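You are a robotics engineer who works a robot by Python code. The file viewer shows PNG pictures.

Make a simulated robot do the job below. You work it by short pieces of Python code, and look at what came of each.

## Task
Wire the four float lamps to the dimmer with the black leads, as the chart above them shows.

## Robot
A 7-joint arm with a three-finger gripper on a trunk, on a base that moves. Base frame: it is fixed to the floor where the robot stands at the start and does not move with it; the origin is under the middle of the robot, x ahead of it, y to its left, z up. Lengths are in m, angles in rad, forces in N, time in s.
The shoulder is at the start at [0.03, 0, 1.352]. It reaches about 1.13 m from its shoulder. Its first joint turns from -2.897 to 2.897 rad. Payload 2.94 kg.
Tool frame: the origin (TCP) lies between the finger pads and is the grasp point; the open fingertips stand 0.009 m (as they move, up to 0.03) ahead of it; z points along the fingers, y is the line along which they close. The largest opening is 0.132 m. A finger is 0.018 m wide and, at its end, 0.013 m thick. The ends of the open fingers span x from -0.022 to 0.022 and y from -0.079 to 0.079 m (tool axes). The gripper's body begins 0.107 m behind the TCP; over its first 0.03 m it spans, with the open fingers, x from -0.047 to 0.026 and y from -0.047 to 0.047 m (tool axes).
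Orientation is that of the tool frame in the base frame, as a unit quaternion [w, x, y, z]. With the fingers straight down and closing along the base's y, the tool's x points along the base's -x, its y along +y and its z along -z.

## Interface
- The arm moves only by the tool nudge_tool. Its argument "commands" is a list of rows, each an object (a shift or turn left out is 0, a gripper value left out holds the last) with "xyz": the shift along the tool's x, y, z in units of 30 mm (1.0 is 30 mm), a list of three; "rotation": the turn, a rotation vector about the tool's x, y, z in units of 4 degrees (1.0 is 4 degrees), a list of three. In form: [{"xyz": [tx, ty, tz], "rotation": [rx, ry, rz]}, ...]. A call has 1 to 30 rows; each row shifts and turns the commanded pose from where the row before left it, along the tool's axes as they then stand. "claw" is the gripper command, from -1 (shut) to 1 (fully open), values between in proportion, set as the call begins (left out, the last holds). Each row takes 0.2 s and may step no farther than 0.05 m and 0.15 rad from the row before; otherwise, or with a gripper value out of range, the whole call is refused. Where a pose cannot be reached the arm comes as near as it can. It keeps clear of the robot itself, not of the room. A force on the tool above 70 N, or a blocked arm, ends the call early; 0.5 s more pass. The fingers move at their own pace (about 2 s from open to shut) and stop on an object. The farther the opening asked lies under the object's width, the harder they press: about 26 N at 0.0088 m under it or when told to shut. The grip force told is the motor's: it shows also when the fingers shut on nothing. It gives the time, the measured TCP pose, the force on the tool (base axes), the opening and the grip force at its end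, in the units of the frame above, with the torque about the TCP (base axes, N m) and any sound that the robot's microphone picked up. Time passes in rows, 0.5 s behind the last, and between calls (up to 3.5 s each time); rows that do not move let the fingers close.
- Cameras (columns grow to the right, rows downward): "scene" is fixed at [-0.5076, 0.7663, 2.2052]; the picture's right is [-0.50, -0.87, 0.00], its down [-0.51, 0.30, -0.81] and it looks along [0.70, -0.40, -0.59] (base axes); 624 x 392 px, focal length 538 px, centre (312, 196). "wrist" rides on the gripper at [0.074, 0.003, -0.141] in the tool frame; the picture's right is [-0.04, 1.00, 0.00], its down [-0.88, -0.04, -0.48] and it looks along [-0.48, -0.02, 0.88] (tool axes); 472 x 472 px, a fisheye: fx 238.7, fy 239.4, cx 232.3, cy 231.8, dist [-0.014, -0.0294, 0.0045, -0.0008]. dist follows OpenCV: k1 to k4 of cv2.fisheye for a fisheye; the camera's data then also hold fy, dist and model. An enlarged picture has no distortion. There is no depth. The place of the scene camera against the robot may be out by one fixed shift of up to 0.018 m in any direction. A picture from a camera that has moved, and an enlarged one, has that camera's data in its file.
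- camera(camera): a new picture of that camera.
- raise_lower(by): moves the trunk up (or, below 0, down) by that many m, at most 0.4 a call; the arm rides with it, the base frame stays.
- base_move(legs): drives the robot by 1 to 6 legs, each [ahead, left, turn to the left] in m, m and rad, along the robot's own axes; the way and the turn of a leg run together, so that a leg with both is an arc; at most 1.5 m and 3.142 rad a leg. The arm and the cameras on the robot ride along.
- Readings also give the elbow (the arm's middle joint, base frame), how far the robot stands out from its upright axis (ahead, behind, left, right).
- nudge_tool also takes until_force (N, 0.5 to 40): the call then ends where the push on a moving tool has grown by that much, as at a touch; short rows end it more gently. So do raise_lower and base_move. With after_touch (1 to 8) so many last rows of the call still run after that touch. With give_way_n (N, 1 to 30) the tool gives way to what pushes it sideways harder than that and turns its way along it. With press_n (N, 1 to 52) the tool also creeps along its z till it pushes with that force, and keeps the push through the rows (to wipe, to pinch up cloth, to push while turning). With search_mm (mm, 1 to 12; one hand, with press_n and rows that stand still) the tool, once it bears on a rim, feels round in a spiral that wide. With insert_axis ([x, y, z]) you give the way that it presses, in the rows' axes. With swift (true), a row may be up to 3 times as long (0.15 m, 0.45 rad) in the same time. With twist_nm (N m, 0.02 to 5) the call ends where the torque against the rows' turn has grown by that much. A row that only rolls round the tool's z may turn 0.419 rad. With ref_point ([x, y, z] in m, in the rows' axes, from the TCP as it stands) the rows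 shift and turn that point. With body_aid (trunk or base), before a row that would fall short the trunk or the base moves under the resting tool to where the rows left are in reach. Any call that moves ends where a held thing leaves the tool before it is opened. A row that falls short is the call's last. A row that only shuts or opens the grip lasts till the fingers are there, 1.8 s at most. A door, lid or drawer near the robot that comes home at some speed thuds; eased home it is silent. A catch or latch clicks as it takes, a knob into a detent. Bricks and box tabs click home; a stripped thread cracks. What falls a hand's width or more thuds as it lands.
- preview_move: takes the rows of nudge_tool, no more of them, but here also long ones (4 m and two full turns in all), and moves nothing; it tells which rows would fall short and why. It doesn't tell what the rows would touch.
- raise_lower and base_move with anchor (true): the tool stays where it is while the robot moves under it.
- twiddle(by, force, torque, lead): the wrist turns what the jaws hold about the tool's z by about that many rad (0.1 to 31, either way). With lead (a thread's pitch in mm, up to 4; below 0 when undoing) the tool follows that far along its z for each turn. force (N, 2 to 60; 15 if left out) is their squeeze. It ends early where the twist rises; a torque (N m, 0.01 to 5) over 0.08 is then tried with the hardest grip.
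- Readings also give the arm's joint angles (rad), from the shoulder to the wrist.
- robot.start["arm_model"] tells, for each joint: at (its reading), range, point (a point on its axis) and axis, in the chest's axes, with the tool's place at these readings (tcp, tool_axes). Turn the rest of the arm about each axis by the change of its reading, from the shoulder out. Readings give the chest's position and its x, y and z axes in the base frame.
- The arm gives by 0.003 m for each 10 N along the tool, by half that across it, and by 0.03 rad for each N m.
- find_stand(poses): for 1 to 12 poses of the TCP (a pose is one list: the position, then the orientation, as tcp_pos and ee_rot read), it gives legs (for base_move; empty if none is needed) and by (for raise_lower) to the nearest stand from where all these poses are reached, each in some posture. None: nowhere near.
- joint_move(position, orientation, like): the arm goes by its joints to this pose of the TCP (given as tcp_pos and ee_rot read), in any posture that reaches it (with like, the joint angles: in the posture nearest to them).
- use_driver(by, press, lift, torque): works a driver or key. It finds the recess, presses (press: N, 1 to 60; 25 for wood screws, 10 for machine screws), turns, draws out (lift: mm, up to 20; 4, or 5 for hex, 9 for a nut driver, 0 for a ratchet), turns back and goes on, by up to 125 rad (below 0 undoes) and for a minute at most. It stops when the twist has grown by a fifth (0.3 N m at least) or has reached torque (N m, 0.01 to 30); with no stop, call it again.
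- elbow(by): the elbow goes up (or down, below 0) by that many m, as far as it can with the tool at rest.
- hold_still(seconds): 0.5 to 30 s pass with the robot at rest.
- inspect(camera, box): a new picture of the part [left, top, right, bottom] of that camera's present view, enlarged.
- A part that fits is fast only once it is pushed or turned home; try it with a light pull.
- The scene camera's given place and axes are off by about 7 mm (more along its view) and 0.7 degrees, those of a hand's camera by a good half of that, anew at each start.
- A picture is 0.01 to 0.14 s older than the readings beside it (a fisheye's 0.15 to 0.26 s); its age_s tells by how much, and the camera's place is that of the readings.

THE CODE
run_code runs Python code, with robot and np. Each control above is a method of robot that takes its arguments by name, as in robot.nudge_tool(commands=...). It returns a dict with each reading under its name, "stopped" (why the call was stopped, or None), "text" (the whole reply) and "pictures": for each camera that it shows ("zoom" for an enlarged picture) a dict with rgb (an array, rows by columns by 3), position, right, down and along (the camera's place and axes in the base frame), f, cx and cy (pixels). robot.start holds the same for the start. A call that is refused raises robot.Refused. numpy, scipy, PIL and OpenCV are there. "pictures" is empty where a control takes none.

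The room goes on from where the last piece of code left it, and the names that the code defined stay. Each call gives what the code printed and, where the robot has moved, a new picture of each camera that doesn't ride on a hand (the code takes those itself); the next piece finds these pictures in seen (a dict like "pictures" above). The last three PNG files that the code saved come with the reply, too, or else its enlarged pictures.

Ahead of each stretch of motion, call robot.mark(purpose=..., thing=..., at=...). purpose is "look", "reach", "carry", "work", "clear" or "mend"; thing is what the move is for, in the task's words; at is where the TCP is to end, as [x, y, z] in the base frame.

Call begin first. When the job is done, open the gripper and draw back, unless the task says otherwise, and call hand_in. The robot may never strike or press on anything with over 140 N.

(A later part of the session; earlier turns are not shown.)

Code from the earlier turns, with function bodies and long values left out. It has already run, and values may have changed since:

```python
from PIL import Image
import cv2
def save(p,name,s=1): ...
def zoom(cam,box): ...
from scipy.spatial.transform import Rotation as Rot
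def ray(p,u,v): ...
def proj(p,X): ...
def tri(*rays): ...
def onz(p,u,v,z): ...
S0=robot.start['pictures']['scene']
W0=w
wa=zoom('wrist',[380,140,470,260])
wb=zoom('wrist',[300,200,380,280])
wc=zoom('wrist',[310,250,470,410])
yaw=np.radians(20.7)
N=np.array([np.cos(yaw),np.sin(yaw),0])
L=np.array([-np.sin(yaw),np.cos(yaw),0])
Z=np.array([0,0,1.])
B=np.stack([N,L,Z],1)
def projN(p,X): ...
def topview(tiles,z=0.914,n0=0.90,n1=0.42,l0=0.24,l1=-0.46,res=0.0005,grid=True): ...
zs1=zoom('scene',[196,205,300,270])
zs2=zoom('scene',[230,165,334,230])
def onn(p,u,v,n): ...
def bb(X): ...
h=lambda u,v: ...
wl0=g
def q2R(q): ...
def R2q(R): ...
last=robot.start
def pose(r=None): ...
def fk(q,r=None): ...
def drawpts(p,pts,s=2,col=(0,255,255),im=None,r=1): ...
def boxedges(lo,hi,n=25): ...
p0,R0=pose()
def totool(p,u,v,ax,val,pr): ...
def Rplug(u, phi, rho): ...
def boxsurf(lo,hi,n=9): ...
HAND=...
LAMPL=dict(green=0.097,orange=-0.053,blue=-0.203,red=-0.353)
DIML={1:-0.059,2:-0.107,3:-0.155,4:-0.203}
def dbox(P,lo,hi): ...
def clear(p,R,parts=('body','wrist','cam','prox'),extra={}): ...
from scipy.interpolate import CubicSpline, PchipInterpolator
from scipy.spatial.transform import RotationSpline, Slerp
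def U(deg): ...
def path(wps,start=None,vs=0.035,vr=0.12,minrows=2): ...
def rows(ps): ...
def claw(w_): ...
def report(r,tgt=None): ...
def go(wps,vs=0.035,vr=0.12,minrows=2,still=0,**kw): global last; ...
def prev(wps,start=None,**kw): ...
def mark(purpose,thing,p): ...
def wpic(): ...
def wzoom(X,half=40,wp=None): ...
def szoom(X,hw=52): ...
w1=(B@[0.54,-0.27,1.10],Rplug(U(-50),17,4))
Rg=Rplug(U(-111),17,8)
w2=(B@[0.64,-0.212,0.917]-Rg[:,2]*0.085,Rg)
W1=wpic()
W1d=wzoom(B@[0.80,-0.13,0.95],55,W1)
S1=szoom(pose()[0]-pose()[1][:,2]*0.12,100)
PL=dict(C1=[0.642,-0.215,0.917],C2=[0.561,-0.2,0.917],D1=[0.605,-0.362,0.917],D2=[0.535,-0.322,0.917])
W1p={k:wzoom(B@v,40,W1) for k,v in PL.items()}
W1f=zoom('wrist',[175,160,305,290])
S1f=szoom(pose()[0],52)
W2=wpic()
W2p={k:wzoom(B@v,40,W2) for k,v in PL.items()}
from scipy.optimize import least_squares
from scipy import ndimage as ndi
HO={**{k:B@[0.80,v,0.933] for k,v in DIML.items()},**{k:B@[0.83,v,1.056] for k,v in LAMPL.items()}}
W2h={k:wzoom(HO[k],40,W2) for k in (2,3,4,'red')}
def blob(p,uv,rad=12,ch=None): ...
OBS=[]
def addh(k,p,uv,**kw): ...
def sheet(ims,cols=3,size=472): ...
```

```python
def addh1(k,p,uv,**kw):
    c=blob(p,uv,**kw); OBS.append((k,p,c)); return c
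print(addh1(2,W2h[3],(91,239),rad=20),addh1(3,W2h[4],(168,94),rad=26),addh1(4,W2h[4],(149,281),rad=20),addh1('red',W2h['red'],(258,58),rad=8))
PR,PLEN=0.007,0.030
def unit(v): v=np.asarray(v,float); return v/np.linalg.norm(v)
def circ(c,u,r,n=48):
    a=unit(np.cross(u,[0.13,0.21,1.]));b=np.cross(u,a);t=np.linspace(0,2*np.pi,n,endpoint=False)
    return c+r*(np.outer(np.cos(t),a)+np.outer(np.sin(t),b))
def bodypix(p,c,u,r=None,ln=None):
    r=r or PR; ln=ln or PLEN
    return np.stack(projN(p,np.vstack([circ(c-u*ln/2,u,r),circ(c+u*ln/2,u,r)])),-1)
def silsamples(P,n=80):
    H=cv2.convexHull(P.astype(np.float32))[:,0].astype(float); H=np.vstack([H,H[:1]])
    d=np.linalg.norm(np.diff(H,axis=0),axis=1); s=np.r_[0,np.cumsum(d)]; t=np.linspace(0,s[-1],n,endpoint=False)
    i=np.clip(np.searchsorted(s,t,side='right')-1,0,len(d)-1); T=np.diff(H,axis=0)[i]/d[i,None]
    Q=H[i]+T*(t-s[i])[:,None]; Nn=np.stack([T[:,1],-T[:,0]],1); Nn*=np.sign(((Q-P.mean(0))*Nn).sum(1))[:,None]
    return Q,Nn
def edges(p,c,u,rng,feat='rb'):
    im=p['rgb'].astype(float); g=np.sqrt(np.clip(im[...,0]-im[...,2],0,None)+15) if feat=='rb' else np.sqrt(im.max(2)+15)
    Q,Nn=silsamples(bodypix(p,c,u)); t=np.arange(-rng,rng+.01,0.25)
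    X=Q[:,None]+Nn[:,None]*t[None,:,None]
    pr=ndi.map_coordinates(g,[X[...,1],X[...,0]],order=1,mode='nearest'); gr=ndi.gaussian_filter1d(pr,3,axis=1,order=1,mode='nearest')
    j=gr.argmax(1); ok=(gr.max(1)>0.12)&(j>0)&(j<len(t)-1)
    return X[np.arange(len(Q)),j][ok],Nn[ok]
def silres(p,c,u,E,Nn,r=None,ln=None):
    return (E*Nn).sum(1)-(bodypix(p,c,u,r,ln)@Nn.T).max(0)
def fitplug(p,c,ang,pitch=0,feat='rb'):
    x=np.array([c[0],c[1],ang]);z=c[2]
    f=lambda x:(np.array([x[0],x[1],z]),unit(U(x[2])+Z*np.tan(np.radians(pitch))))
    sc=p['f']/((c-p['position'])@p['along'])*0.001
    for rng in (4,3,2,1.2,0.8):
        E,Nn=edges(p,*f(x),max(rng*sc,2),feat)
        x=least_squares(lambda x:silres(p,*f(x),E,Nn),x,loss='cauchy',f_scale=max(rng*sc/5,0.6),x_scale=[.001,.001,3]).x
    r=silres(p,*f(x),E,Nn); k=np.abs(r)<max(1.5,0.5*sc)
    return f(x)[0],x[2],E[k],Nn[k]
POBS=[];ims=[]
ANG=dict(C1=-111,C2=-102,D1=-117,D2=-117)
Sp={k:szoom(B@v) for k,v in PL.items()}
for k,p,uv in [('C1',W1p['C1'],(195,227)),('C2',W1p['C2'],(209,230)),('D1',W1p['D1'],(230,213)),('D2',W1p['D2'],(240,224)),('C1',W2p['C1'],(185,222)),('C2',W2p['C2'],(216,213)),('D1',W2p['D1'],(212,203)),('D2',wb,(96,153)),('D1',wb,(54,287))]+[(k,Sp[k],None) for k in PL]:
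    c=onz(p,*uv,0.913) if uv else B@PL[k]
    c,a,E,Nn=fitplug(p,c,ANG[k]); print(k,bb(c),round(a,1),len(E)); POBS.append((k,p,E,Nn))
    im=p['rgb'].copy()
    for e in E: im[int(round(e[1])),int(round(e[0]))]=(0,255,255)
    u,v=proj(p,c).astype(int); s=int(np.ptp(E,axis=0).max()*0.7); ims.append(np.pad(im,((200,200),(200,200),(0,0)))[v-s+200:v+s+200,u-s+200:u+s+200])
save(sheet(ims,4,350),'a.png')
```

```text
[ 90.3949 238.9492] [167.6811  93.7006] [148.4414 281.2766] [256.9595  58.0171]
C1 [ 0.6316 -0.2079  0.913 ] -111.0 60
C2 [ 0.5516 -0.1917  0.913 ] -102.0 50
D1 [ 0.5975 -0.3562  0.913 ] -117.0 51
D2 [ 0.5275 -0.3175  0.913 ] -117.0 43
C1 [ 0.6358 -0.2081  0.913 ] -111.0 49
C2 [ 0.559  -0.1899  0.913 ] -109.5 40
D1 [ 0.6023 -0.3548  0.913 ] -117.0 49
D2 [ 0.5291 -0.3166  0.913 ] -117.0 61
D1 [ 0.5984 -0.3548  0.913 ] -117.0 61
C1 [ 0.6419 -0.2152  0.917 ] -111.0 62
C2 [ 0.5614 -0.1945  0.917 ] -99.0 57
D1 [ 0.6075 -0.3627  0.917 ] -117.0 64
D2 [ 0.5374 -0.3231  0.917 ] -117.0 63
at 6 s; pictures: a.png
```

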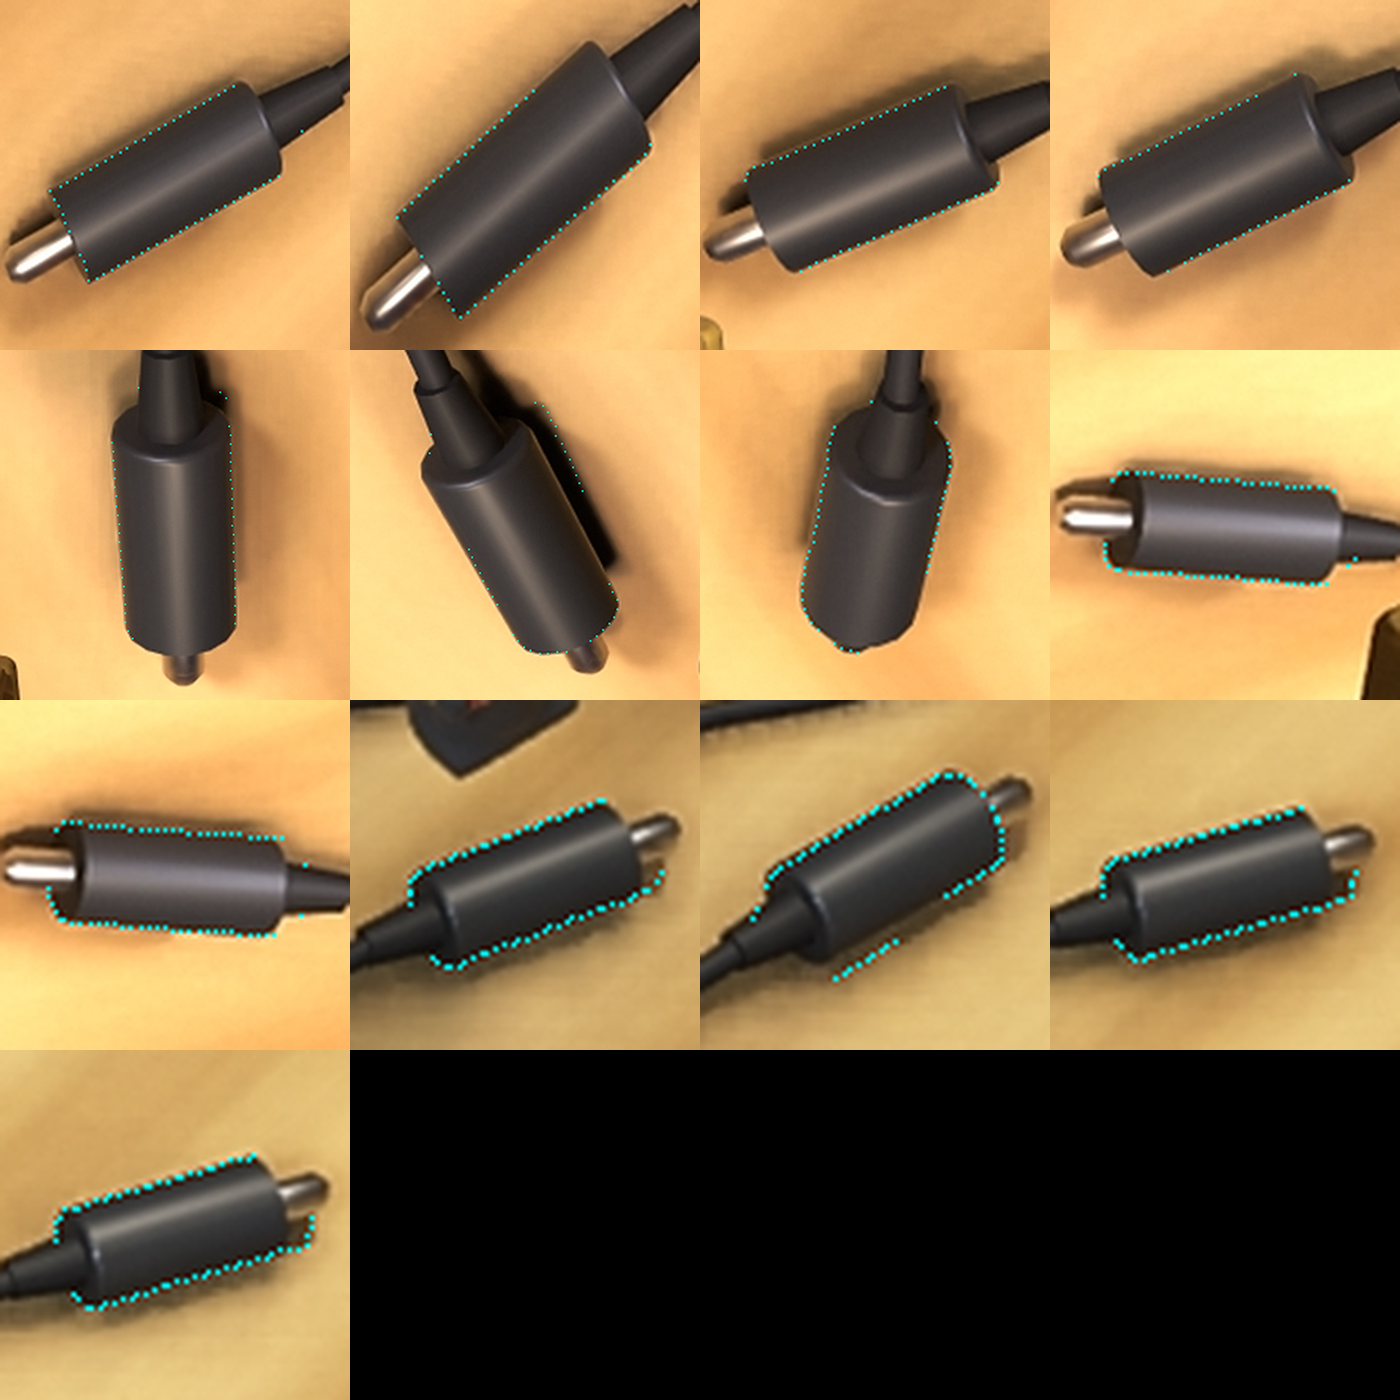

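```python
from scipy.spatial import ConvexHull
def silres(p,c,u,E,Nn=None,r=None,ln=None):
    eq=ConvexHull(bodypix(p,c,u,r,ln)).equations
    return (E@eq[:,:2].T+eq[:,2]).max(1)
PLEN=0.0285
POBS=[];ims=[]
for k,p,uv in [('C1',W1p['C1'],(195,227)),('C2',W1p['C2'],(209,230)),('D1',W1p['D1'],(230,213)),('D2',W1p['D2'],(240,224)),('C1',W2p['C1'],(185,222)),('C2',W2p['C2'],(216,213)),('D1',W2p['D1'],(212,203)),('D2',wb,(96,153)),('D1',wb,(54,287))]+[(k,Sp[k],None) for k in PL]:
    c=onz(p,*uv,0.913) if uv else B@PL[k]
    c,a,E,Nn=fitplug(p,c,ANG[k]); print(k,bb(c),round(a,1),len(E)); POBS.append((k,p,E,Nn))
CAL=np.zeros(12)
def cor(p,cal=None,dp=None):
    cal=CAL if cal is None else cal; q=dict(p); A=np.stack([p['right'],p['down'],p['along']],1)
    if 'pose' in p:
        t,R=p['pose']; q['position']=p['position']+R@cal[:3]; A=A@Rot.from_rotvec(cal[3:6]).as_matrix()
        if dp is not None:
            D=Rot.from_rotvec(dp[3:]).as_matrix(); q['position']=t+dp[:3]+D@(q['position']-t); A=D@A
    else:
        q['position']=p['position']+cal[6:9]; A=A@Rot.from_rotvec(cal[9:12]).as_matrix()
    q['right'],q['down'],q['along']=A.T; return q
def pkey(p): return tuple(np.round(p['pose'][0],4)) if 'pose' in p else None
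def holes(x):
    a=x[0]; n_=U(np.degrees(a)); l_=U(np.degrees(a)+90); H={}
    for i,k in enumerate((1,2,3,4)): H[k]=B@x[1:4]+l_*(1.5-i)*x[4]
    for i,k in enumerate(('green','orange','blue','red')): H[k]=B@x[5:8]+l_*(1.5-i)*x[8]
    return H
FOBS=[]
def BA(verbose=True):
    global CAL,HO,PR,PLEN,PFIT,ZP,HX,DP,FX
    keys=sorted({pkey(o[1]) for o in OBS+POBS}-{None}); pk=sorted({o[0] for o in POBS})
    x0=np.r_[np.zeros(12),[0,0.8,-0.13,0.93,0.048,0.83,-0.128,1.055,0.15],[0.913,0.007,0.0285],[0.027,0.006],np.array([list(PL[k][:2])+[np.radians(ANG[k])] for k in pk]).ravel(),np.zeros(6*len(keys))]
    o1=26;o2=o1+3*len(pk)
    def res(x,parts=False):
        cal=x[:12];H=holes(x[12:21]); dp={k:x[o2+6*i:o2+6*i+6] for i,k in enumerate(keys)}; dp[None]=None
        r1=[(proj(cor(p,cal,dp[pkey(p)]),H[k])-uv)/0.5 for k,p,uv in OBS]; r2=[]
        for k,p,E,Nn in POBS:
            y=x[o1+3*pk.index(k):][:3]; r2.append(silres(cor(p,cal,dp[pkey(p)]),B@[y[0],y[1],x[21]],U(np.degrees(y[2])),E,None,x[22],x[23])/2)
        r3=[cal[:3]/0.003,cal[3:6]/0.005,cal[6:9]/0.012,cal[9:12]/0.009]+[np.r_[dp[k][:3]/0.0003,dp[k][3:]/0.0012] for k in keys]+[(x[24:26]-[0.027,0.006])/0.005]
        r4=[(proj(cor(p,cal),p['pose'][0]+p['pose'][1]@fn(x[24:26]))-uv)/2 for p,fn,uv in FOBS]
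        if parts: return r1,r2,r3,r4
        return np.concatenate(r1+[np.sign(r)*np.sqrt(np.log1p((r*2)**2))/2 for r in r2]+r3+r4)
    s=least_squares(res,x0,x_scale=0.001); x=s.x; sd=np.sqrt(np.diag(np.linalg.inv(s.jac.T@s.jac)))
    CAL=x[:12];HX=x[12:21];HO=holes(HX);ZP,PR,PLEN=x[21:24];FX=x[24:26];PFIT={k:x[o1+3*i:o1+3*i+3]*[1,1,180/np.pi] for i,k in enumerate(pk)}
    DP={k:x[o2+6*i:o2+6*i+6] for i,k in enumerate(keys)}
    print('cost',s.cost,'\ncal',CAL,'\n sd',sd[:12],'\nholes',HX,'\n sd',sd[12:21],'\nplug',x[21:26],sd[21:26]);
    if verbose:
        print(PFIT); r1,r2,r3,r4=res(x,True); print([(o[0],np.round(r*.5,1).tolist()) for o,r in zip(OBS,r1)]); print([round(float(np.median(np.abs(r))*2),2) for r in r2]); print(np.array(r3[4:-1]).round(1)); print(np.round(np.array(r4)*2,1).tolist())
BA()
for q in [(232,333),(247,480),(195,430),(208,588),(617,203),(613,352),(660,277),(654,452),(613,430),(610,577),(652,533),(647,680)]:
    print(q,totool(cor(W1f),*h(*q),1,-0.0202 if q[0]<400 else 0.0202,W1f['pose']))
for q in [(805,175),(833,285),(800,190),(826,290),(720,258),(753,380),(425,590),(503,728)]:
    print(q,totool(cor(wl0),*h(*q),1,-0.066,(p0,R0)))
for q in [(337,25),(297,258),(517,153),(465,412),(278,355),(243,553),(432,523),(388,740)]:
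    print(q,totool(cor(wb),*h(*q),1,0.066,(p0,R0)))
S2f=szoom(pose()[0],35); save(S2f,'a.png',2)
```

```text
C1 [ 0.6317 -0.2086  0.913 ] -112.0 41
C2 [ 0.5518 -0.1921  0.913 ] -103.9 64
D1 [ 0.5972 -0.3559  0.913 ] -118.4 44
D2 [ 0.5276 -0.3168  0.913 ] -118.3 40
C1 [ 0.6361 -0.2079  0.913 ] -112.3 57
C2 [ 0.5579 -0.1904  0.913 ] -104.1 40
D1 [ 0.6029 -0.3538  0.913 ] -119.4 56
D2 [ 0.5281 -0.3179  0.913 ] -118.9 68
D1 [ 0.5972 -0.3565  0.913 ] -117.7 68
C1 [ 0.6422 -0.2135  0.917 ] -110.6 72
C2 [ 0.5617 -0.1956  0.917 ] -103.1 61
D1 [ 0.6086 -0.3608  0.917 ] -117.0 73
D2 [ 0.5382 -0.3212  0.917 ] -117.0 73
cost 32.25722580467444 
cal [-0.0032  0.      0.0048 -0.0017 -0.0024 -0.0017  0.0167  0.0011 -0.0123
 -0.0053  0.0081 -0.0047] 
 sd [0.0013 0.0009 0.0023 0.0014 0.0016 0.0022 0.0051 0.0054 0.0044 0.0019
 0.0028 0.0021] 
holes [ 0.0093  0.7884 -0.1279  0.9304  0.0479  0.8223 -0.1275  1.0503  0.1497] 
 sd [0.0026 0.0009 0.0009 0.0029 0.0002 0.001  0.0009 0.0027 0.0005] 
plug [0.9095 0.0067 0.0281 0.027  0.006 ] [0.0029 0.     0.0002 0.005  0.005 ]
{'C1': array([   0.6335,   -0.2131, -111.818 ]), 'C2': array([   0.5546,   -0.1961, -103.6097]), 'D1': array([   0.6   ,   -0.3598, -118.4349]), 'D2': array([   0.5306,   -0.3208, -118.3647])}
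[(1, [-0.0, 0.1]), (2, [-0.0, 0.0]), (3, [0.0, 0.0]), (4, [0.1, -0.0]), ('green', [0.0, 0.0]), ('orange', [0.0, 0.1]), ('blue', [0.1, 0.1]), ('red', [0.1, 0.0]), ('green', [0.5, 0.5]), ('orange', [0.2, 0.4]), ('red', [-0.3, 0.4]), (1, [0.0, 0.0]), (2, [0.0, 0.1]), (3, [0.1, 0.0]), (4, [0.1, 0.1]), ('orange', [-0.2, -0.0]), ('blue', [0.2, -0.2]), (2, [0.1, 0.1]), (3, [-0.1, 0.0]), (4, [-0.0, -0.0]), ('red', [0.1, -0.2])]
[0.7, 0.32, 0.39, 0.22, 0.48, 0.63, 0.22, 0.25, 0.23, 0.22, 0.22, 0.28, 0.25]
[[-0.4 -0.9  0.5  0.8 -0.5 -0.7]
 [ 1.1  1.1 -2.   0.5  0.5 -0.3]
 [-0.7 -0.3  1.6 -0.4  1.3  0.7]]
[]
(232, 333) [ 0.0039 -0.0202  0.0354]
(247, 480) [-0.0146 -0.0202  0.0356]
(195, 430) [ 0.0067 -0.0202  0.0039]
(208, 588) [-0.0088 -0.0202  0.001 ]
(617, 203) [0.0237 0.0202 0.0147]
(613, 352) [0.0081 0.0202 0.0159]
(660, 277) [ 0.0273  0.0202 -0.0159]
(654, 452) [ 0.0123  0.0202 -0.0156]
(613, 430) [0.0001 0.0202 0.0146]
(610, 577) [-0.0172  0.0202  0.0148]
(652, 533) [ 0.005   0.0202 -0.016 ]
(647, 680) [-0.0098  0.0202 -0.0158]
(805, 175) [ 0.0069 -0.066   0.0086]
(833, 285) [-0.0109 -0.066   0.0082]
(800, 190) [ 0.0058 -0.066   0.006 ]
(826, 290) [-0.0103 -0.066   0.0057]
(720, 258) [ 0.0085 -0.066  -0.018 ]
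(753, 380) [-0.0084 -0.066  -0.0192]
(425, 590) [ 0.0087 -0.066  -0.0709]
(503, 728) [-0.0076 -0.066  -0.0708]
(337, 25) [0.0208 0.066  0.0052]
(297, 258) [0.0033 0.066  0.0049]
(517, 153) [ 0.022   0.066  -0.0206]
(465, 412) [ 0.0054  0.066  -0.0213]
(278, 355) [-0.0047  0.066   0.0052]
(243, 553) [-0.0221  0.066   0.0051]
(432, 523) [-0.0031  0.066  -0.0205]
(388, 740) [-0.0198  0.066  -0.0212]
at 6 s; pictures: a.png
```

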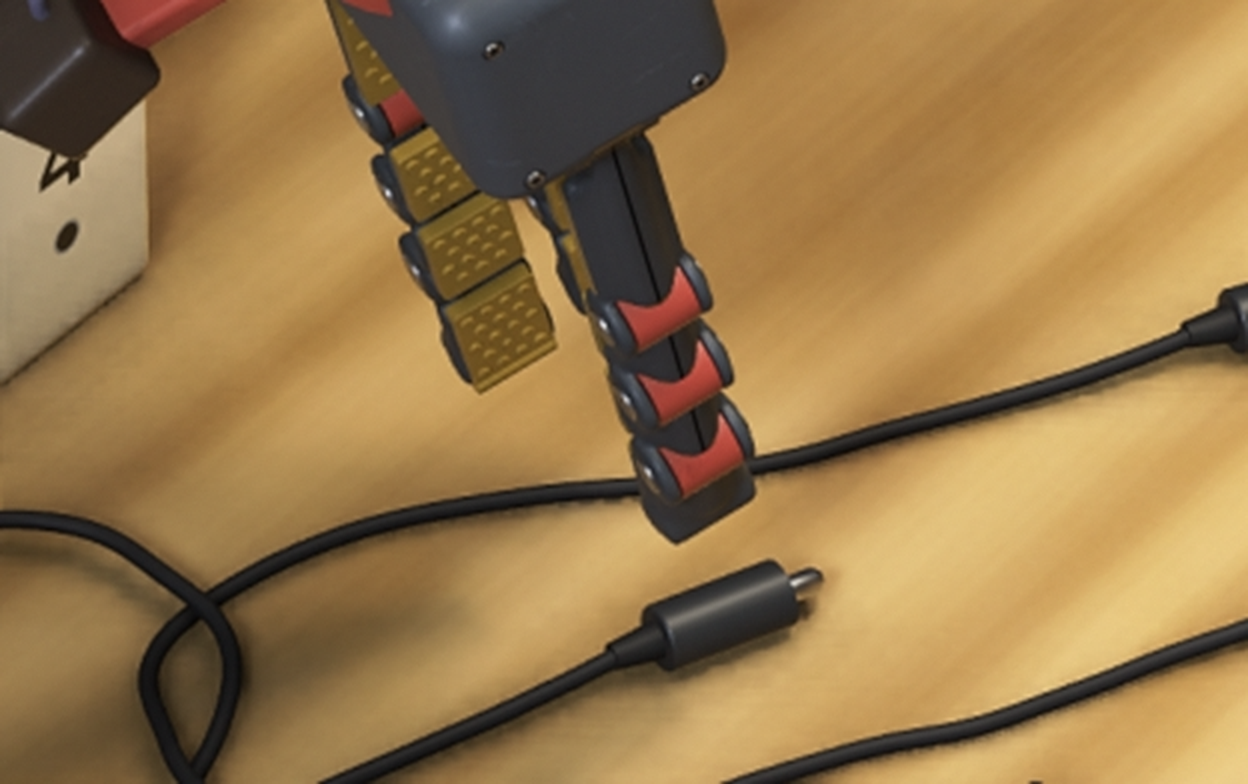

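```python
import inspect as _i
def BA(verbose=True):
    global CAL,HO,PR,PLEN,PFIT,ZP,HX,DP,FX
    keys=sorted({pkey(o[1]) for o in OBS+POBS}-{None}); pk=sorted({o[0] for o in POBS})
    x0=np.r_[CAL,[0,0.79,-0.128,0.93,0.048,0.823,-0.128,1.05,0.15],[0.911,0.007,0.0285],[0.027,0.001],np.array([list(PL[k][:2])+[np.radians(ANG[k])] for k in pk]).ravel(),np.zeros(6*len(keys))]
    o1=26;o2=o1+3*len(pk)
    def res(x,parts=False):
        cal=x[:12];H=holes(x[12:21]); dp={k:x[o2+6*i:o2+6*i+6] for i,k in enumerate(keys)}; dp[None]=None
        r1=[(proj(cor(p,cal,dp[pkey(p)]),H[k])-uv)/0.5 for k,p,uv in OBS]; r2=[]
        for k,p,E,Nn in POBS:
            y=x[o1+3*pk.index(k):][:3]; r2.append(silres(cor(p,cal,dp[pkey(p)]),B@[y[0],y[1],x[21]],U(np.degrees(y[2])),E,None,x[22],x[23])/2)
        r3=[cal[:3]/0.003,cal[3:6]/0.005,cal[6:9]/0.012,cal[9:12]/0.009]+[np.r_[dp[k][:3]/0.0005,dp[k][3:]/0.0015] for k in keys]+[(x[24:26]-[0.027,0.001])/0.005]
        r4=[(proj(cor(p,cal),ps[0]+ps[1]@fn(x[24:26]))-uv)/1.5 for p,ps,fn,uv in FOBS]
        if parts: return r1,r2,r3,r4
        return np.concatenate(r1+[np.sign(r)*np.sqrt(np.log1p((r*2)**2))/2 for r in r2]+r3+r4)
    s=least_squares(res,x0,x_scale=0.001); x=s.x; sd=np.sqrt(np.diag(np.linalg.inv(s.jac.T@s.jac)))
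    CAL=x[:12];HX=x[12:21];HO=holes(HX);ZP,PR,PLEN=x[21:24];FX=x[24:26];PFIT={k:x[o1+3*i:o1+3*i+3]*[1,1,180/np.pi] for i,k in enumerate(pk)}
    DP={k:x[o2+6*i:o2+6*i+6] for i,k in enumerate(keys)}
    for k in pk: PL[k]=[PFIT[k][0],PFIT[k][1],ZP]; ANG[k]=PFIT[k][2]
    print('cost',s.cost,'\ncal',CAL,'\n sd',sd[:12],'\nholes',HX,'\n sd',sd[12:21],'\nplug',x[21:26],sd[21:26]);
    if verbose:
        print(PFIT); r1,r2,r3,r4=res(x,True); print([(o[0],np.round(r*.5,1).tolist()) for o,r in zip(OBS,r1)]); print([round(float(np.median(np.abs(r))*2),2) for r in r2]); print(np.array(r3[4:-1]).round(1)); print(np.round(np.array(r4)*1.5,1).tolist())
for k in PFIT: PL[k]=[PFIT[k][0],PFIT[k][1],ZP]
FOBS=[]
def fo(p,ps,uv,x,side,w_,z=None): FOBS.append((p,ps,lambda a:np.array([x,side*(w_/2+a[1]),a[0] if z is None else z]),np.array(h(*uv))))
for uv,x in [((805,175),.0087),((833,285),-.0087)]: fo(wl0,wl0['pose'],uv,x,-1,0.132,0.009)
for uv,x in [((337,25),.0217),((297,258),.0043),((278,355),-.0043),((243,553),-.0217)]: fo(wb,wb['pose'],uv,x,1,0.132,0.009)
for uv,x in [((232,333),.0087),((247,480),-.0087)]: fo(W1f,W1f['pose'],uv,x,-1,0.0404)
for uv,x in [((616,203),.0217),((613,352),.0043),((612,430),-.0043),((610,577),-.0217)]: fo(W1f,W1f['pose'],uv,x,1,0.0404)
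for uv,x in [((480,392),.0217),((556,345),.0043)]: fo(S2f,pose(),uv,x,1,0.0404)
BA()
p_,R_=pose()
P=[p_+R_@v for v in boxedges([-0.009,-0.0202-0.013,FX[0]-0.02],[0.009,-0.0202,FX[0]],10)]
save(drawpts(cor(S2f),P),'a.png')
ps=S1f['pose']; q={k:v for k,v in S1f.items() if k!='pose'}
P=[ps[0]+ps[1]@v for v in np.vstack([boxedges([-0.009,-0.0202-0.013,FX[0]-0.02],[0.009,-0.0202,FX[0]],4),boxedges([0.004,0.0202,FX[0]-0.02],[0.022,0.0332,FX[0]],4)])]
save(drawpts(cor(q),P,s=4)[500:1200,700:1800],'b.png')
# pin length
c=B@PL['C2'];u=U(ANG['C2'])
P=[c+u*(PLEN/2+d) for d in (0,0.005,0.01,0.012)]+[c-u*(PLEN/2+d) for d in (0,0.005,0.01)]+list(circ(c+u*(PLEN/2+0.005),u,0.0025,12))
save(drawpts(cor(W1p['C2'],dp=DP[pkey(W1p['C2'])]),P,s=4,r=2)[550:1300,450:1300],'c.png')
```

```text
cost 40.39999694799539 
cal [-0.0016 -0.0012  0.0063 -0.0012 -0.001  -0.0035  0.011   0.0062 -0.009
 -0.0057  0.0082 -0.0066] 
 sd [0.0003 0.0003 0.0004 0.0013 0.0015 0.0014 0.0036 0.0043 0.0037 0.0019
 0.0026 0.0016] 
holes [ 0.0111  0.7887 -0.126   0.9269  0.0482  0.823  -0.1255  1.0473  0.1506] 
 sd [0.002  0.0006 0.0005 0.0007 0.0001 0.0007 0.0006 0.0006 0.0003] 
plug [0.9062 0.0067 0.0282 0.0287 0.0001] [0.0005 0.     0.0002 0.0004 0.0002]
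{'C1': array([   0.6331,   -0.2119, -111.6894]), 'C2': array([   0.5537,   -0.1951, -103.5683]), 'D1': array([   0.5997,   -0.3592, -118.2835]), 'D2': array([   0.53  ,   -0.3203, -118.2368])}
[(1, [-0.0, 0.1]), (2, [-0.0, 0.0]), (3, [0.0, 0.0]), (4, [0.1, -0.1]), ('green', [0.0, 0.0]), ('orange', [0.1, 0.0]), ('blue', [0.1, 0.1]), ('red', [0.1, 0.0]), ('green', [0.3, 0.3]), ('orange', [0.1, 0.3]), ('red', [-0.3, 0.3]), (1, [0.1, 0.0]), (2, [0.1, 0.1]), (3, [0.1, 0.1]), (4, [0.0, 0.2]), ('orange', [-0.1, -0.0]), ('blue', [0.3, -0.1]), (2, [0.1, 0.2]), (3, [-0.1, -0.0]), (4, [-0.0, -0.1]), ('red', [0.1, -0.3])]
[0.63, 0.26, 0.23, 0.18, 0.49, 0.38, 0.24, 0.19, 0.2, 0.24, 0.25, 0.27, 0.24]
[[-0.1 -1.   0.7  0.7 -0.8 -1. ]
 [ 1.2  1.9 -1.8  0.9  0.1  0. ]
 [-0.7  0.6  0.5 -0.   1.6  0.6]]
[[1.5, 1.0], [1.5, -0.6], [1.0, 0.9], [0.3, -2.0], [0.3, 1.3], [0.1, -0.7], [-1.0, 0.7], [-1.3, 0.2], [-0.5, -0.9], [-0.6, 3.7], [-0.8, 1.1], [-1.2, -3.6], [-1.6, 0.4], [-1.0, 0.8]]
at 6 s; pictures: a.png, b.png, c.png
```

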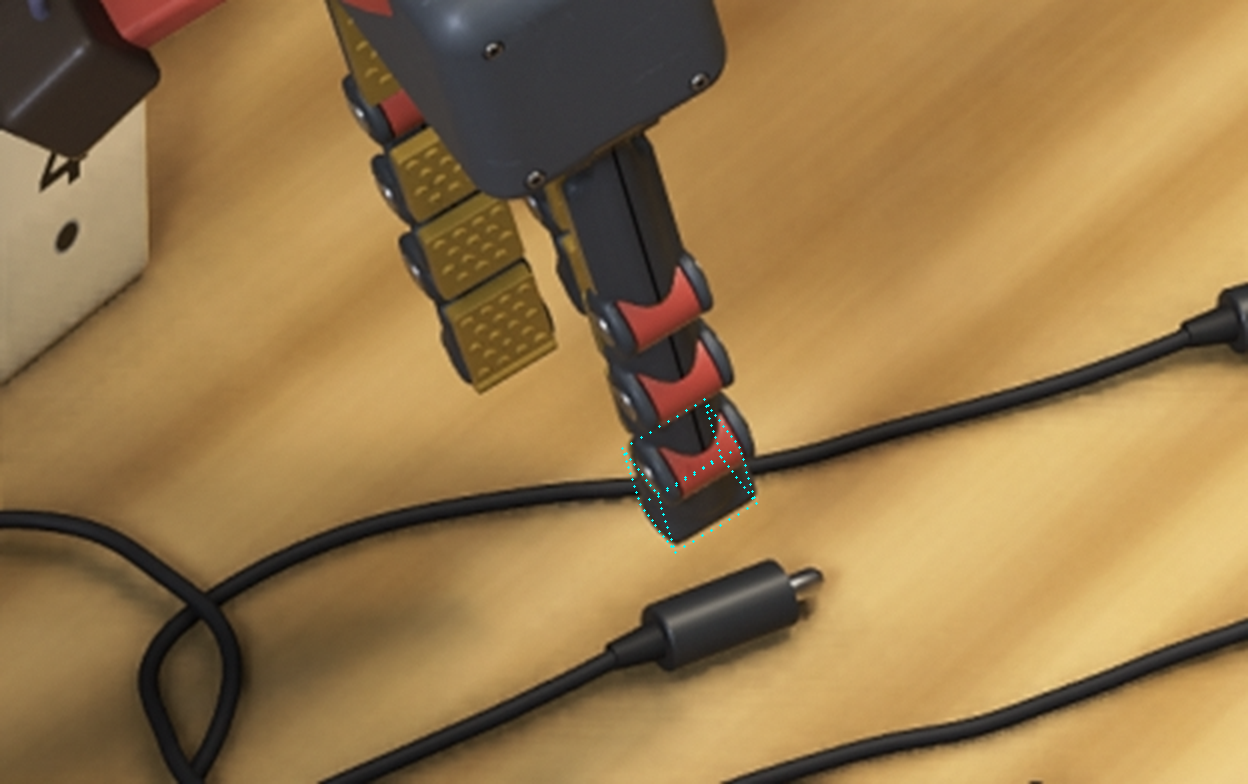

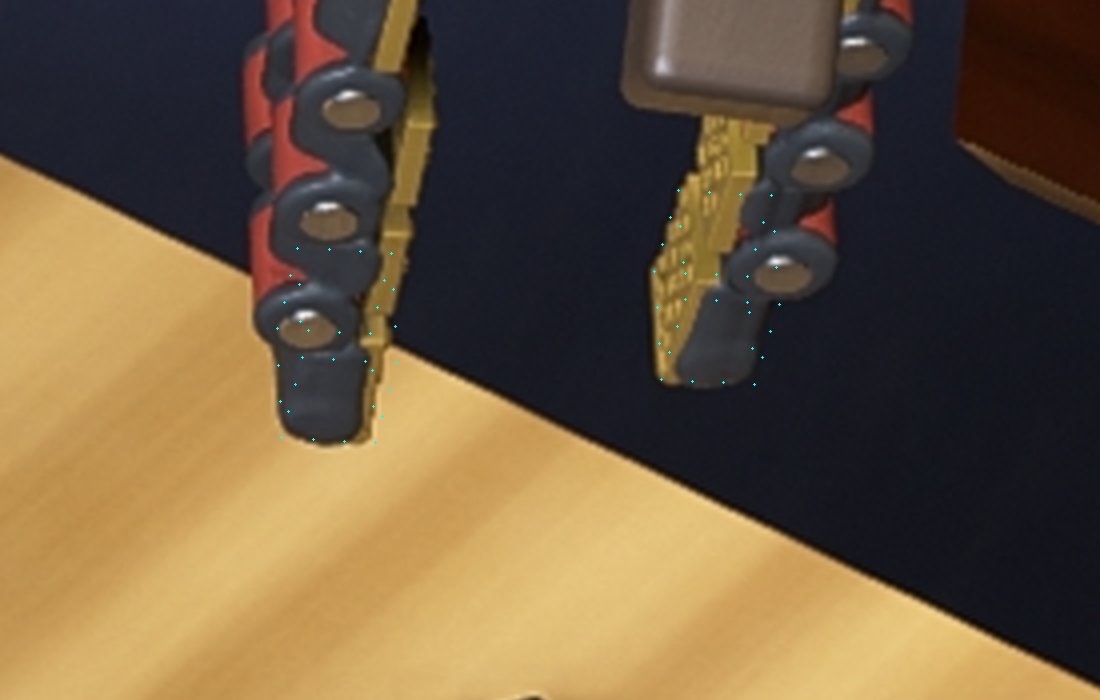

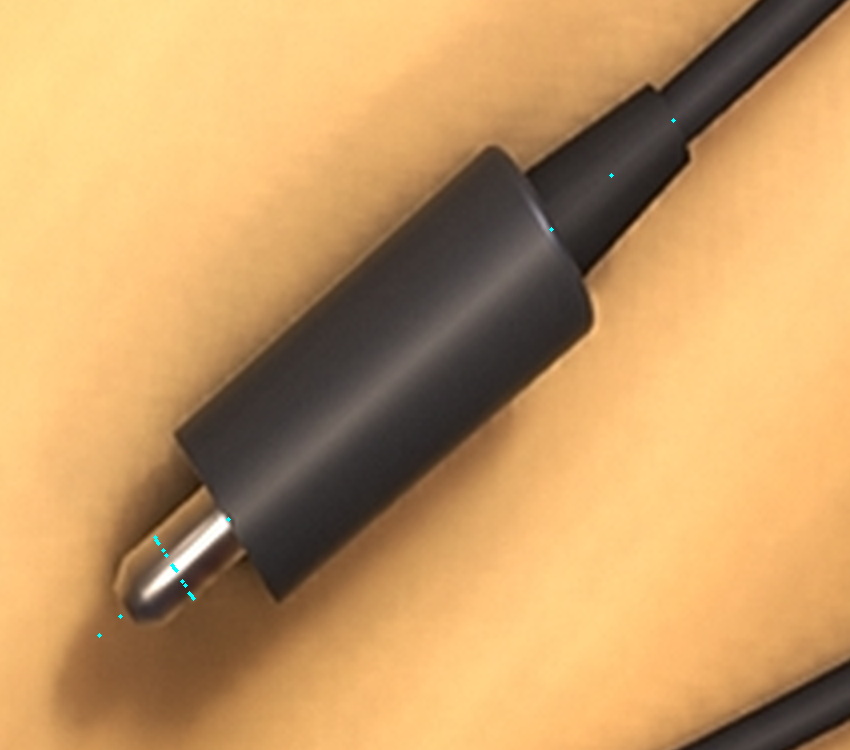

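```python
PLb={k:B@v for k,v in PL.items()}; dy=HX[0]
yaw+=dy; N=np.array([np.cos(yaw),np.sin(yaw),0]); L=np.array([-np.sin(yaw),np.cos(yaw),0]); B=np.stack([N,L,Z],1)
for k in PL: PL[k]=list(bb(PLb[k])); ANG[k]-=np.degrees(dy)
print({k:bb(v) for k,v in HO.items()})
o,d=ray(cor(zs2),*h(287,333)); C=o+d*(bb(HO['orange'])[1]-o@L)/(d@L); SPH=bb(C); print('sphere',SPH,np.linalg.norm(C-o)*110/zs2['f'])
print('wall',bb(onz(cor(zs2),*h(1018,461),0.9)),'dim top',bb(onn(cor(zs1),*h(706,550),bb(HO[1])[0])))
def clear(p,R,parts=('body','bump','wrist','cam','prox'),extra={}):
    best=(9,''); nd=bb(HO[1])[0]
    for k in parts:
        P=(p+HAND[k]@R.T)@B
        ob={'table':P[:,2]-0.90,'wall':0.858-P[:,0],'dimmer':dbox(P,[nd,-0.235,0.8],[0.87,-0.035,0.979]),'counter':dbox(P,[-1,-1.2,0.9],[0.61,-0.48,1.005])}
        for c in LAMPL:
            n_,l,z=bb(HO[c])
            ob['s'+c]=np.linalg.norm(P-[SPH[0],l,SPH[2]],axis=1)-0.058
            ob['b'+c]=dbox(P,[n_,l-0.022,z-0.022],[0.87,l+0.022,z+0.022])
        for e,(lo,hi) in extra.items(): ob[e]=dbox(P,lo,hi)
        for o_,d in ob.items():
            if d.min()<best[0]: best=(round(float(d.min()),3),k+'/'+o_)
    return best
HAND['body']=boxsurf([-0.027,-0.049,-0.178],[0.027,0.049,-0.107]); HAND['bump']=boxsurf([-0.047,-0.035,-0.178],[-0.026,0.035,-0.107])
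ZT=0.0295; PHI=14; PSI=7; DD=0.0021; SC=0.0072
def grasp(c,u,phi=PHI,rho=PSI,D=DD,sc=SC):
    R=Rplug(u,phi,rho); ph=np.radians(phi); ut=np.array([-np.cos(ph),0,np.sin(ph)]); bt=np.array([-np.sin(ph),0,-np.cos(ph)])
    ct=np.array([0,0,ZT])+ut*sc+bt*D
    return np.asarray(c)-R@ct,R
for k,rs in [(4,(10,16,22)),(3,(-10,-5,0,25)),(2,(0,5,10)),(1,(10,15,20)),('green',(75,80,85,90)),('orange',(75,80,85,90)),('blue',(70,75,80,85,90)),('red',(45,50,60,70))]:
    print(k,[(r,)+clear(*grasp(HO[k]-N*PLEN/2,N,rho=r)) for r in rs])
G=grasp(B@PL['C1'],U(ANG['C1']))
mark('reach','black lead plug for dimmer 4',G[0])
go([(G[0]+Z*0.008,G[1])],vs=0.02,claw=claw(0.028))
def gz():
    p=zoom('wrist',[190,160,280,250]); p['pose']=pose(); return p
def outline(p,c,u,s=2,im=None,col=(0,255,255)):
    P=list(circ(c-u*PLEN/2,u,PR,24))+list(circ(c+u*PLEN/2,u,PR,24))+list(circ(c+u*(PLEN/2+0.007),u,0.0023,12))+list(circ(c-u*(PLEN/2+0.0097),u,0.0026,12))+[c+u*(PLEN/2+0.0093)]
    return drawpts(p,P,s=s,im=im,col=col)
W3=gz(); c,a,E,Nn=fitplug(cor(W3),B@PL['C1'],ANG['C1']); print(bb(c),a,PL['C1'],ANG['C1'])
save(outline(cor(W3),c,U(a)),'a.png')
```

```text
{1: array([ 0.7873, -0.0624,  0.9269]), 2: array([ 0.7873, -0.1106,  0.9269]), 3: array([ 0.7873, -0.1588,  0.9269]), 4: array([ 0.7873, -0.207 ,  0.9269]), 'green': array([0.8215, 0.0913, 1.0473]), 'orange': array([ 0.8215, -0.0593,  1.0473]), 'blue': array([ 0.8215, -0.2099,  1.0473]), 'red': array([ 0.8215, -0.3604,  1.0473])}
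sphere [ 0.7989 -0.0593  1.1996] 0.057728543458607014
wall [ 0.857  -0.4482  0.9   ] dim top [ 0.7873 -0.0342  0.9793]
4 [(10, 0.008, 'wrist/sblue'), (16, 0.016, 'bump/sblue'), (22, 0.01, 'wrist/sred')]
3 [(-10, 0.01, 'wrist/sorange'), (-5, 0.021, 'bump/sblue'), (0, 0.01, 'wrist/sblue'), (25, 0.018, 'prox/dimmer')]
2 [(0, 0.01, 'wrist/sorange'), (5, 0.021, 'bump/sorange'), (10, 0.01, 'wrist/sblue')]
1 [(10, 0.01, 'wrist/sorange'), (15, 0.017, 'bump/sorange'), (20, 0.011, 'wrist/sblue')]
green [(75, 0.002, 'wrist/sblue'), (80, 0.009, 'bump/borange'), (85, 0.009, 'bump/borange'), (90, 0.009, 'bump/borange')]
orange [(75, 0.002, 'wrist/sred'), (80, 0.009, 'bump/bblue'), (85, 0.009, 'bump/bblue'), (90, 0.009, 'bump/bblue')]
blue [(70, -0.011, 'body/sred'), (75, 0.003, 'body/sred'), (80, 0.009, 'bump/bred'), (85, 0.009, 'bump/bred'), (90, 0.009, 'bump/bred')]
red [(45, 0.008, 'body/sred'), (50, 0.019, 'prox/sred'), (60, 0.034, 'prox/sred'), (70, 0.045, 'bump/wall')]
t 7.8 tcp(b) [ 0.6334 -0.2073  0.9385] F(b) [-0.9 -0.7 -0.5] T(b) [-0.02  0.01  0.02] w 0.0284 gf 0.1 stop None err mm [ 0.2 -2.9 -2.1] deg [-0.14 -0.12 -0.18]
   q [-0.169, 0.543, 0.944, 1.063, -0.504, 0.571, 2.201]
   > joints allow a turn about the tool's z of: [0.873, -5.236]
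[ 0.6296 -0.2178  0.9062] -112.30159366580763 [np.float64(0.6307085028188657), np.float64(-0.21887198901136934), np.float64(0.9062432480907657)] -112.32281793913414
at 8 s; pictures: scene, a.png
```

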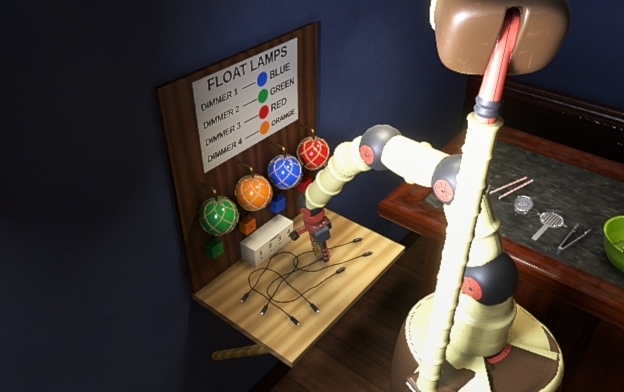

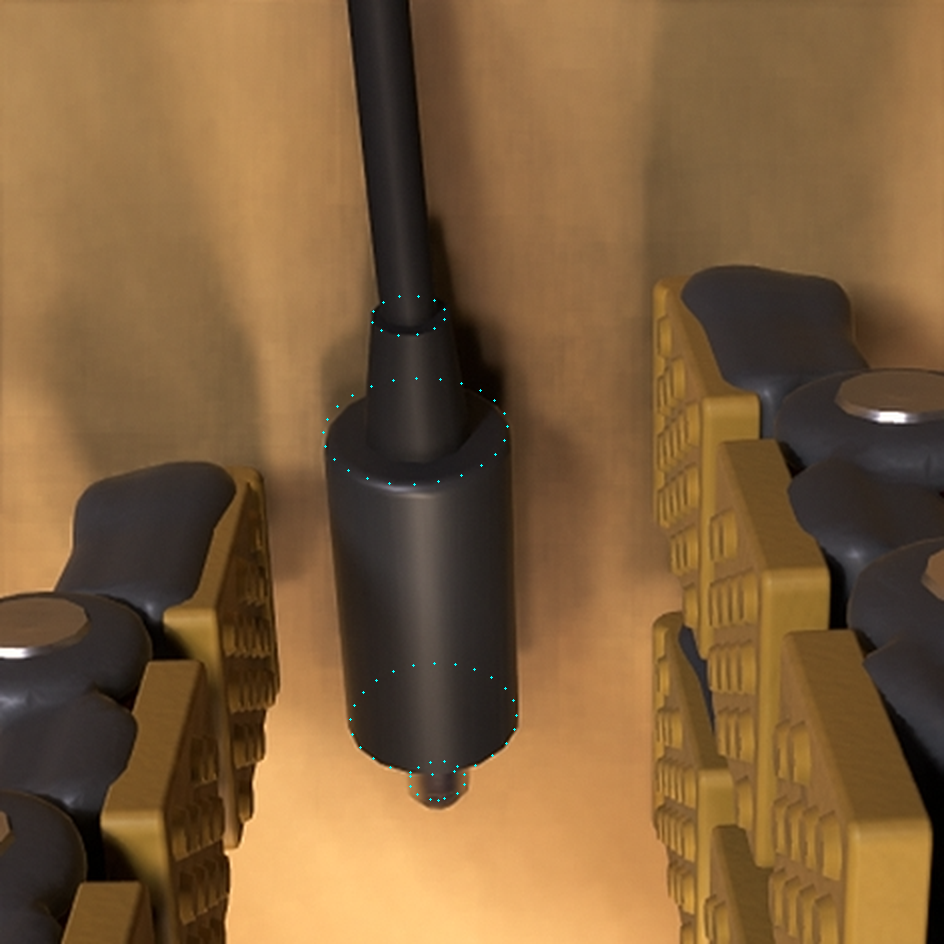

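```python
for p in (W0,W1,W2,W2h[4],W3,gz()):
    t,R=p['pose']; print(R.T@(p['position']-t),R.T@p['along'],R.T@p['right'])
r=robot.camera(camera='wrist'); print(r['text'])
print(last['text'])
```

```text
[ 0.0749  0.0029 -0.1394] [-0.4765 -0.0206  0.8789] [-0.0433  0.9991 -0.0001]
[ 0.074   0.0036 -0.1398] [-0.4732 -0.0211  0.8807] [-0.0419  0.9991  0.0016]
[ 0.0735  0.0046 -0.1386] [-0.4772 -0.0217  0.8785] [-0.0444  0.999   0.0006]
[ 0.0735  0.0046 -0.1386] [-0.4772 -0.0217  0.8785] [-0.0444  0.999   0.0006]
[ 0.0745  0.003  -0.1409] [-0.4756 -0.0223  0.8794] [-0.0431  0.999   0.0019]
[ 0.0745  0.003  -0.1409] [-0.4756 -0.0223  0.8794] [-0.0431  0.999   0.0019]
taken
t: 7.8
tcp_pos: [0.6654, 0.0373, 0.9385]
ee_rot: [0.13, 0.713, 0.688, -0.044]
ft_force: [-0.6, -1.0, -0.5]
wrist_torque: [-0.02, 0.0, 0.02]
gripper_width: 0.0284
grasp_force: 0.1
joint angles: [-0.169, 0.543, 0.944, 1.063, -0.504, 0.571, 2.201]
elbow: [0.3684, 0.0584, 1.5217]
joints allow a turn about the tool's z of: [0.873, -5.236]
trunk travel left (down, up): [-0.415, 0.125]
robot x, y, heading: [-0.0024, 0.0012, 0.002]
stands out: [0.701, 0.27, 0.274, 0.27]
chest position: [0.0088, 0.0021, 1.3513]
chest axes: [[1.0, 0.0, -0.0056], [0.0, 1.0, -0.0017], [0.0056, 0.0017, 1.0]]
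at 8 s; pictures: 062_zoom.png
```

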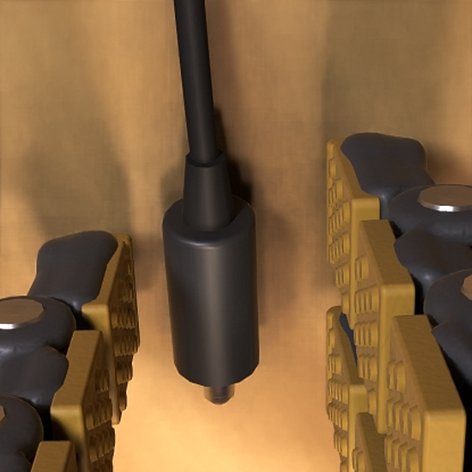

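```python
MS=[]
def addmount(p):
    t,R=p['pose']; A=np.stack([p['right'],p['down'],p['along']],1); MS.append((R.T@(p['position']-t),R.T@A))
for p in (W0,W1,W2,W3): addmount(p)
MT=np.array([0.0742,0.0032,-0.1405]); MR=Rot.from_matrix([m[1] for m in MS]).mean().as_matrix()
def campose(p):
    A=Rot.from_matrix(np.stack([p['right'],p['down'],p['along']],1)).as_matrix(); R=A@MR.T; return p['position']-R@MT,R
def T4(ps): M=np.eye(4);M[:3,:3]=ps[1];M[:3,3]=ps[0];return M
tg=[w1,w2,(G[0]+Z*0.008,G[1])]; Ws=[W0,W1,W2,W3]
cmd=T4(campose(W0))
for i in range(3):
    rel=np.linalg.inv(T4(Ws[i]['pose']))@T4(tg[i]); cmd=cmd@rel; c2=T4(campose(Ws[i]))@rel; m=campose(Ws[i+1])
    print('persist',bb(m[0]-cmd[:3,3])*1000,Rot.from_matrix(m[1]@cmd[:3,:3].T).as_rotvec(),'reset',bb(m[0]-c2[:3,3])*1000,'reading-cam',bb(Ws[i+1]['pose'][0]-m[0])*1000)
keys=sorted({pkey(o[1]) for o in OBS+POBS}-{None}); pk=sorted(PL)
def res(x,parts=False):
    cal=x[:12];H=holes(x[12:21]);off=x[24]
    r1=[(proj(cor(p,cal),H[k])-uv-off)/0.5 for k,p,uv in OBS]; r2=[]
    for k,p,E,Nn in POBS:
        y=x[25+3*pk.index(k):][:3]; r2.append(silres(cor(p,cal),B@[y[0],y[1],x[21]],U(np.degrees(y[2])),E+off,None,x[22],x[23])/2)
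    r3=[cal[:3]/0.003,cal[3:6]/0.005,cal[6:9]/0.012,cal[9:12]/0.009]
    if parts: return r1,r2
    return np.concatenate(r1+[np.sign(r)*np.sqrt(np.log1p((r*2)**2))/2 for r in r2]+r3)
x0=np.r_[CAL,[0,0.787,-0.135,0.927,0.048,0.822,-0.135,1.047,0.15],[ZP,PR,PLEN,0],np.array([list(PL[k][:2])+[np.radians(ANG[k])] for k in pk]).ravel()]
s=least_squares(res,x0,x_scale=0.001); print(s.cost,s.x[:25]); r1,r2=res(s.x,True); print([(o[0],np.round(r*.5,1).tolist()) for o,r in zip(OBS,r1)]); print([round(float(np.median(np.abs(r))*2),2) for r in r2])
```

```text
persist [-1.3022 -0.5315  2.1833] [0.0012 0.0025 0.0017] reset [-1.3022 -0.5315  2.1833] reading-cam [-0.4021 -0.2248  0.8849]
persist [0.4704 1.0388 3.1697] [-0.0014 -0.0003  0.0022] reset [2.1215 1.1812 1.008 ] reading-cam [-0.9205  1.8688  1.1864]
persist [-0.416   0.5215  2.5713] [-0.0012 -0.0015  0.0002] reset [-0.9093 -0.4239 -0.6228] reading-cam [ 0.2191 -0.5507 -0.2892]
41.74058983259325 [-0.0012 -0.0001  0.0063 -0.003  -0.0027  0.0008  0.0071  0.0017 -0.0104
 -0.0038  0.0056 -0.0011 -0.0032  0.7882 -0.1361  0.9283  0.0481  0.8217
 -0.136   1.0491  0.1502  0.9064  0.0068  0.0285  0.474 ]
[(1, [0.1, -0.0]), (2, [0.0, -0.1]), (3, [0.0, -0.0]), (4, [0.0, -0.0]), ('green', [0.1, -0.1]), ('orange', [-0.0, 0.1]), ('blue', [-0.0, 0.1]), ('red', [-0.0, 0.1]), ('green', [0.7, 0.5]), ('orange', [0.2, 0.4]), ('red', [-0.6, 0.4]), (1, [-0.2, 0.0]), (2, [-0.1, -0.1]), (3, [-0.0, -0.3]), (4, [0.0, -0.3]), ('orange', [-0.2, 0.0]), ('blue', [0.1, -0.4]), (2, [-0.0, -0.3]), (3, [0.0, 0.1]), (4, [0.1, 0.1]), ('red', [0.1, 0.1])]
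[0.21, 0.2, 0.55, 0.4, 0.38, 3.83, 0.3, 0.49, 0.43, 0.3, 0.19, 0.32, 0.25]
at 8 s; pictures: none, as the robot has not moved
```

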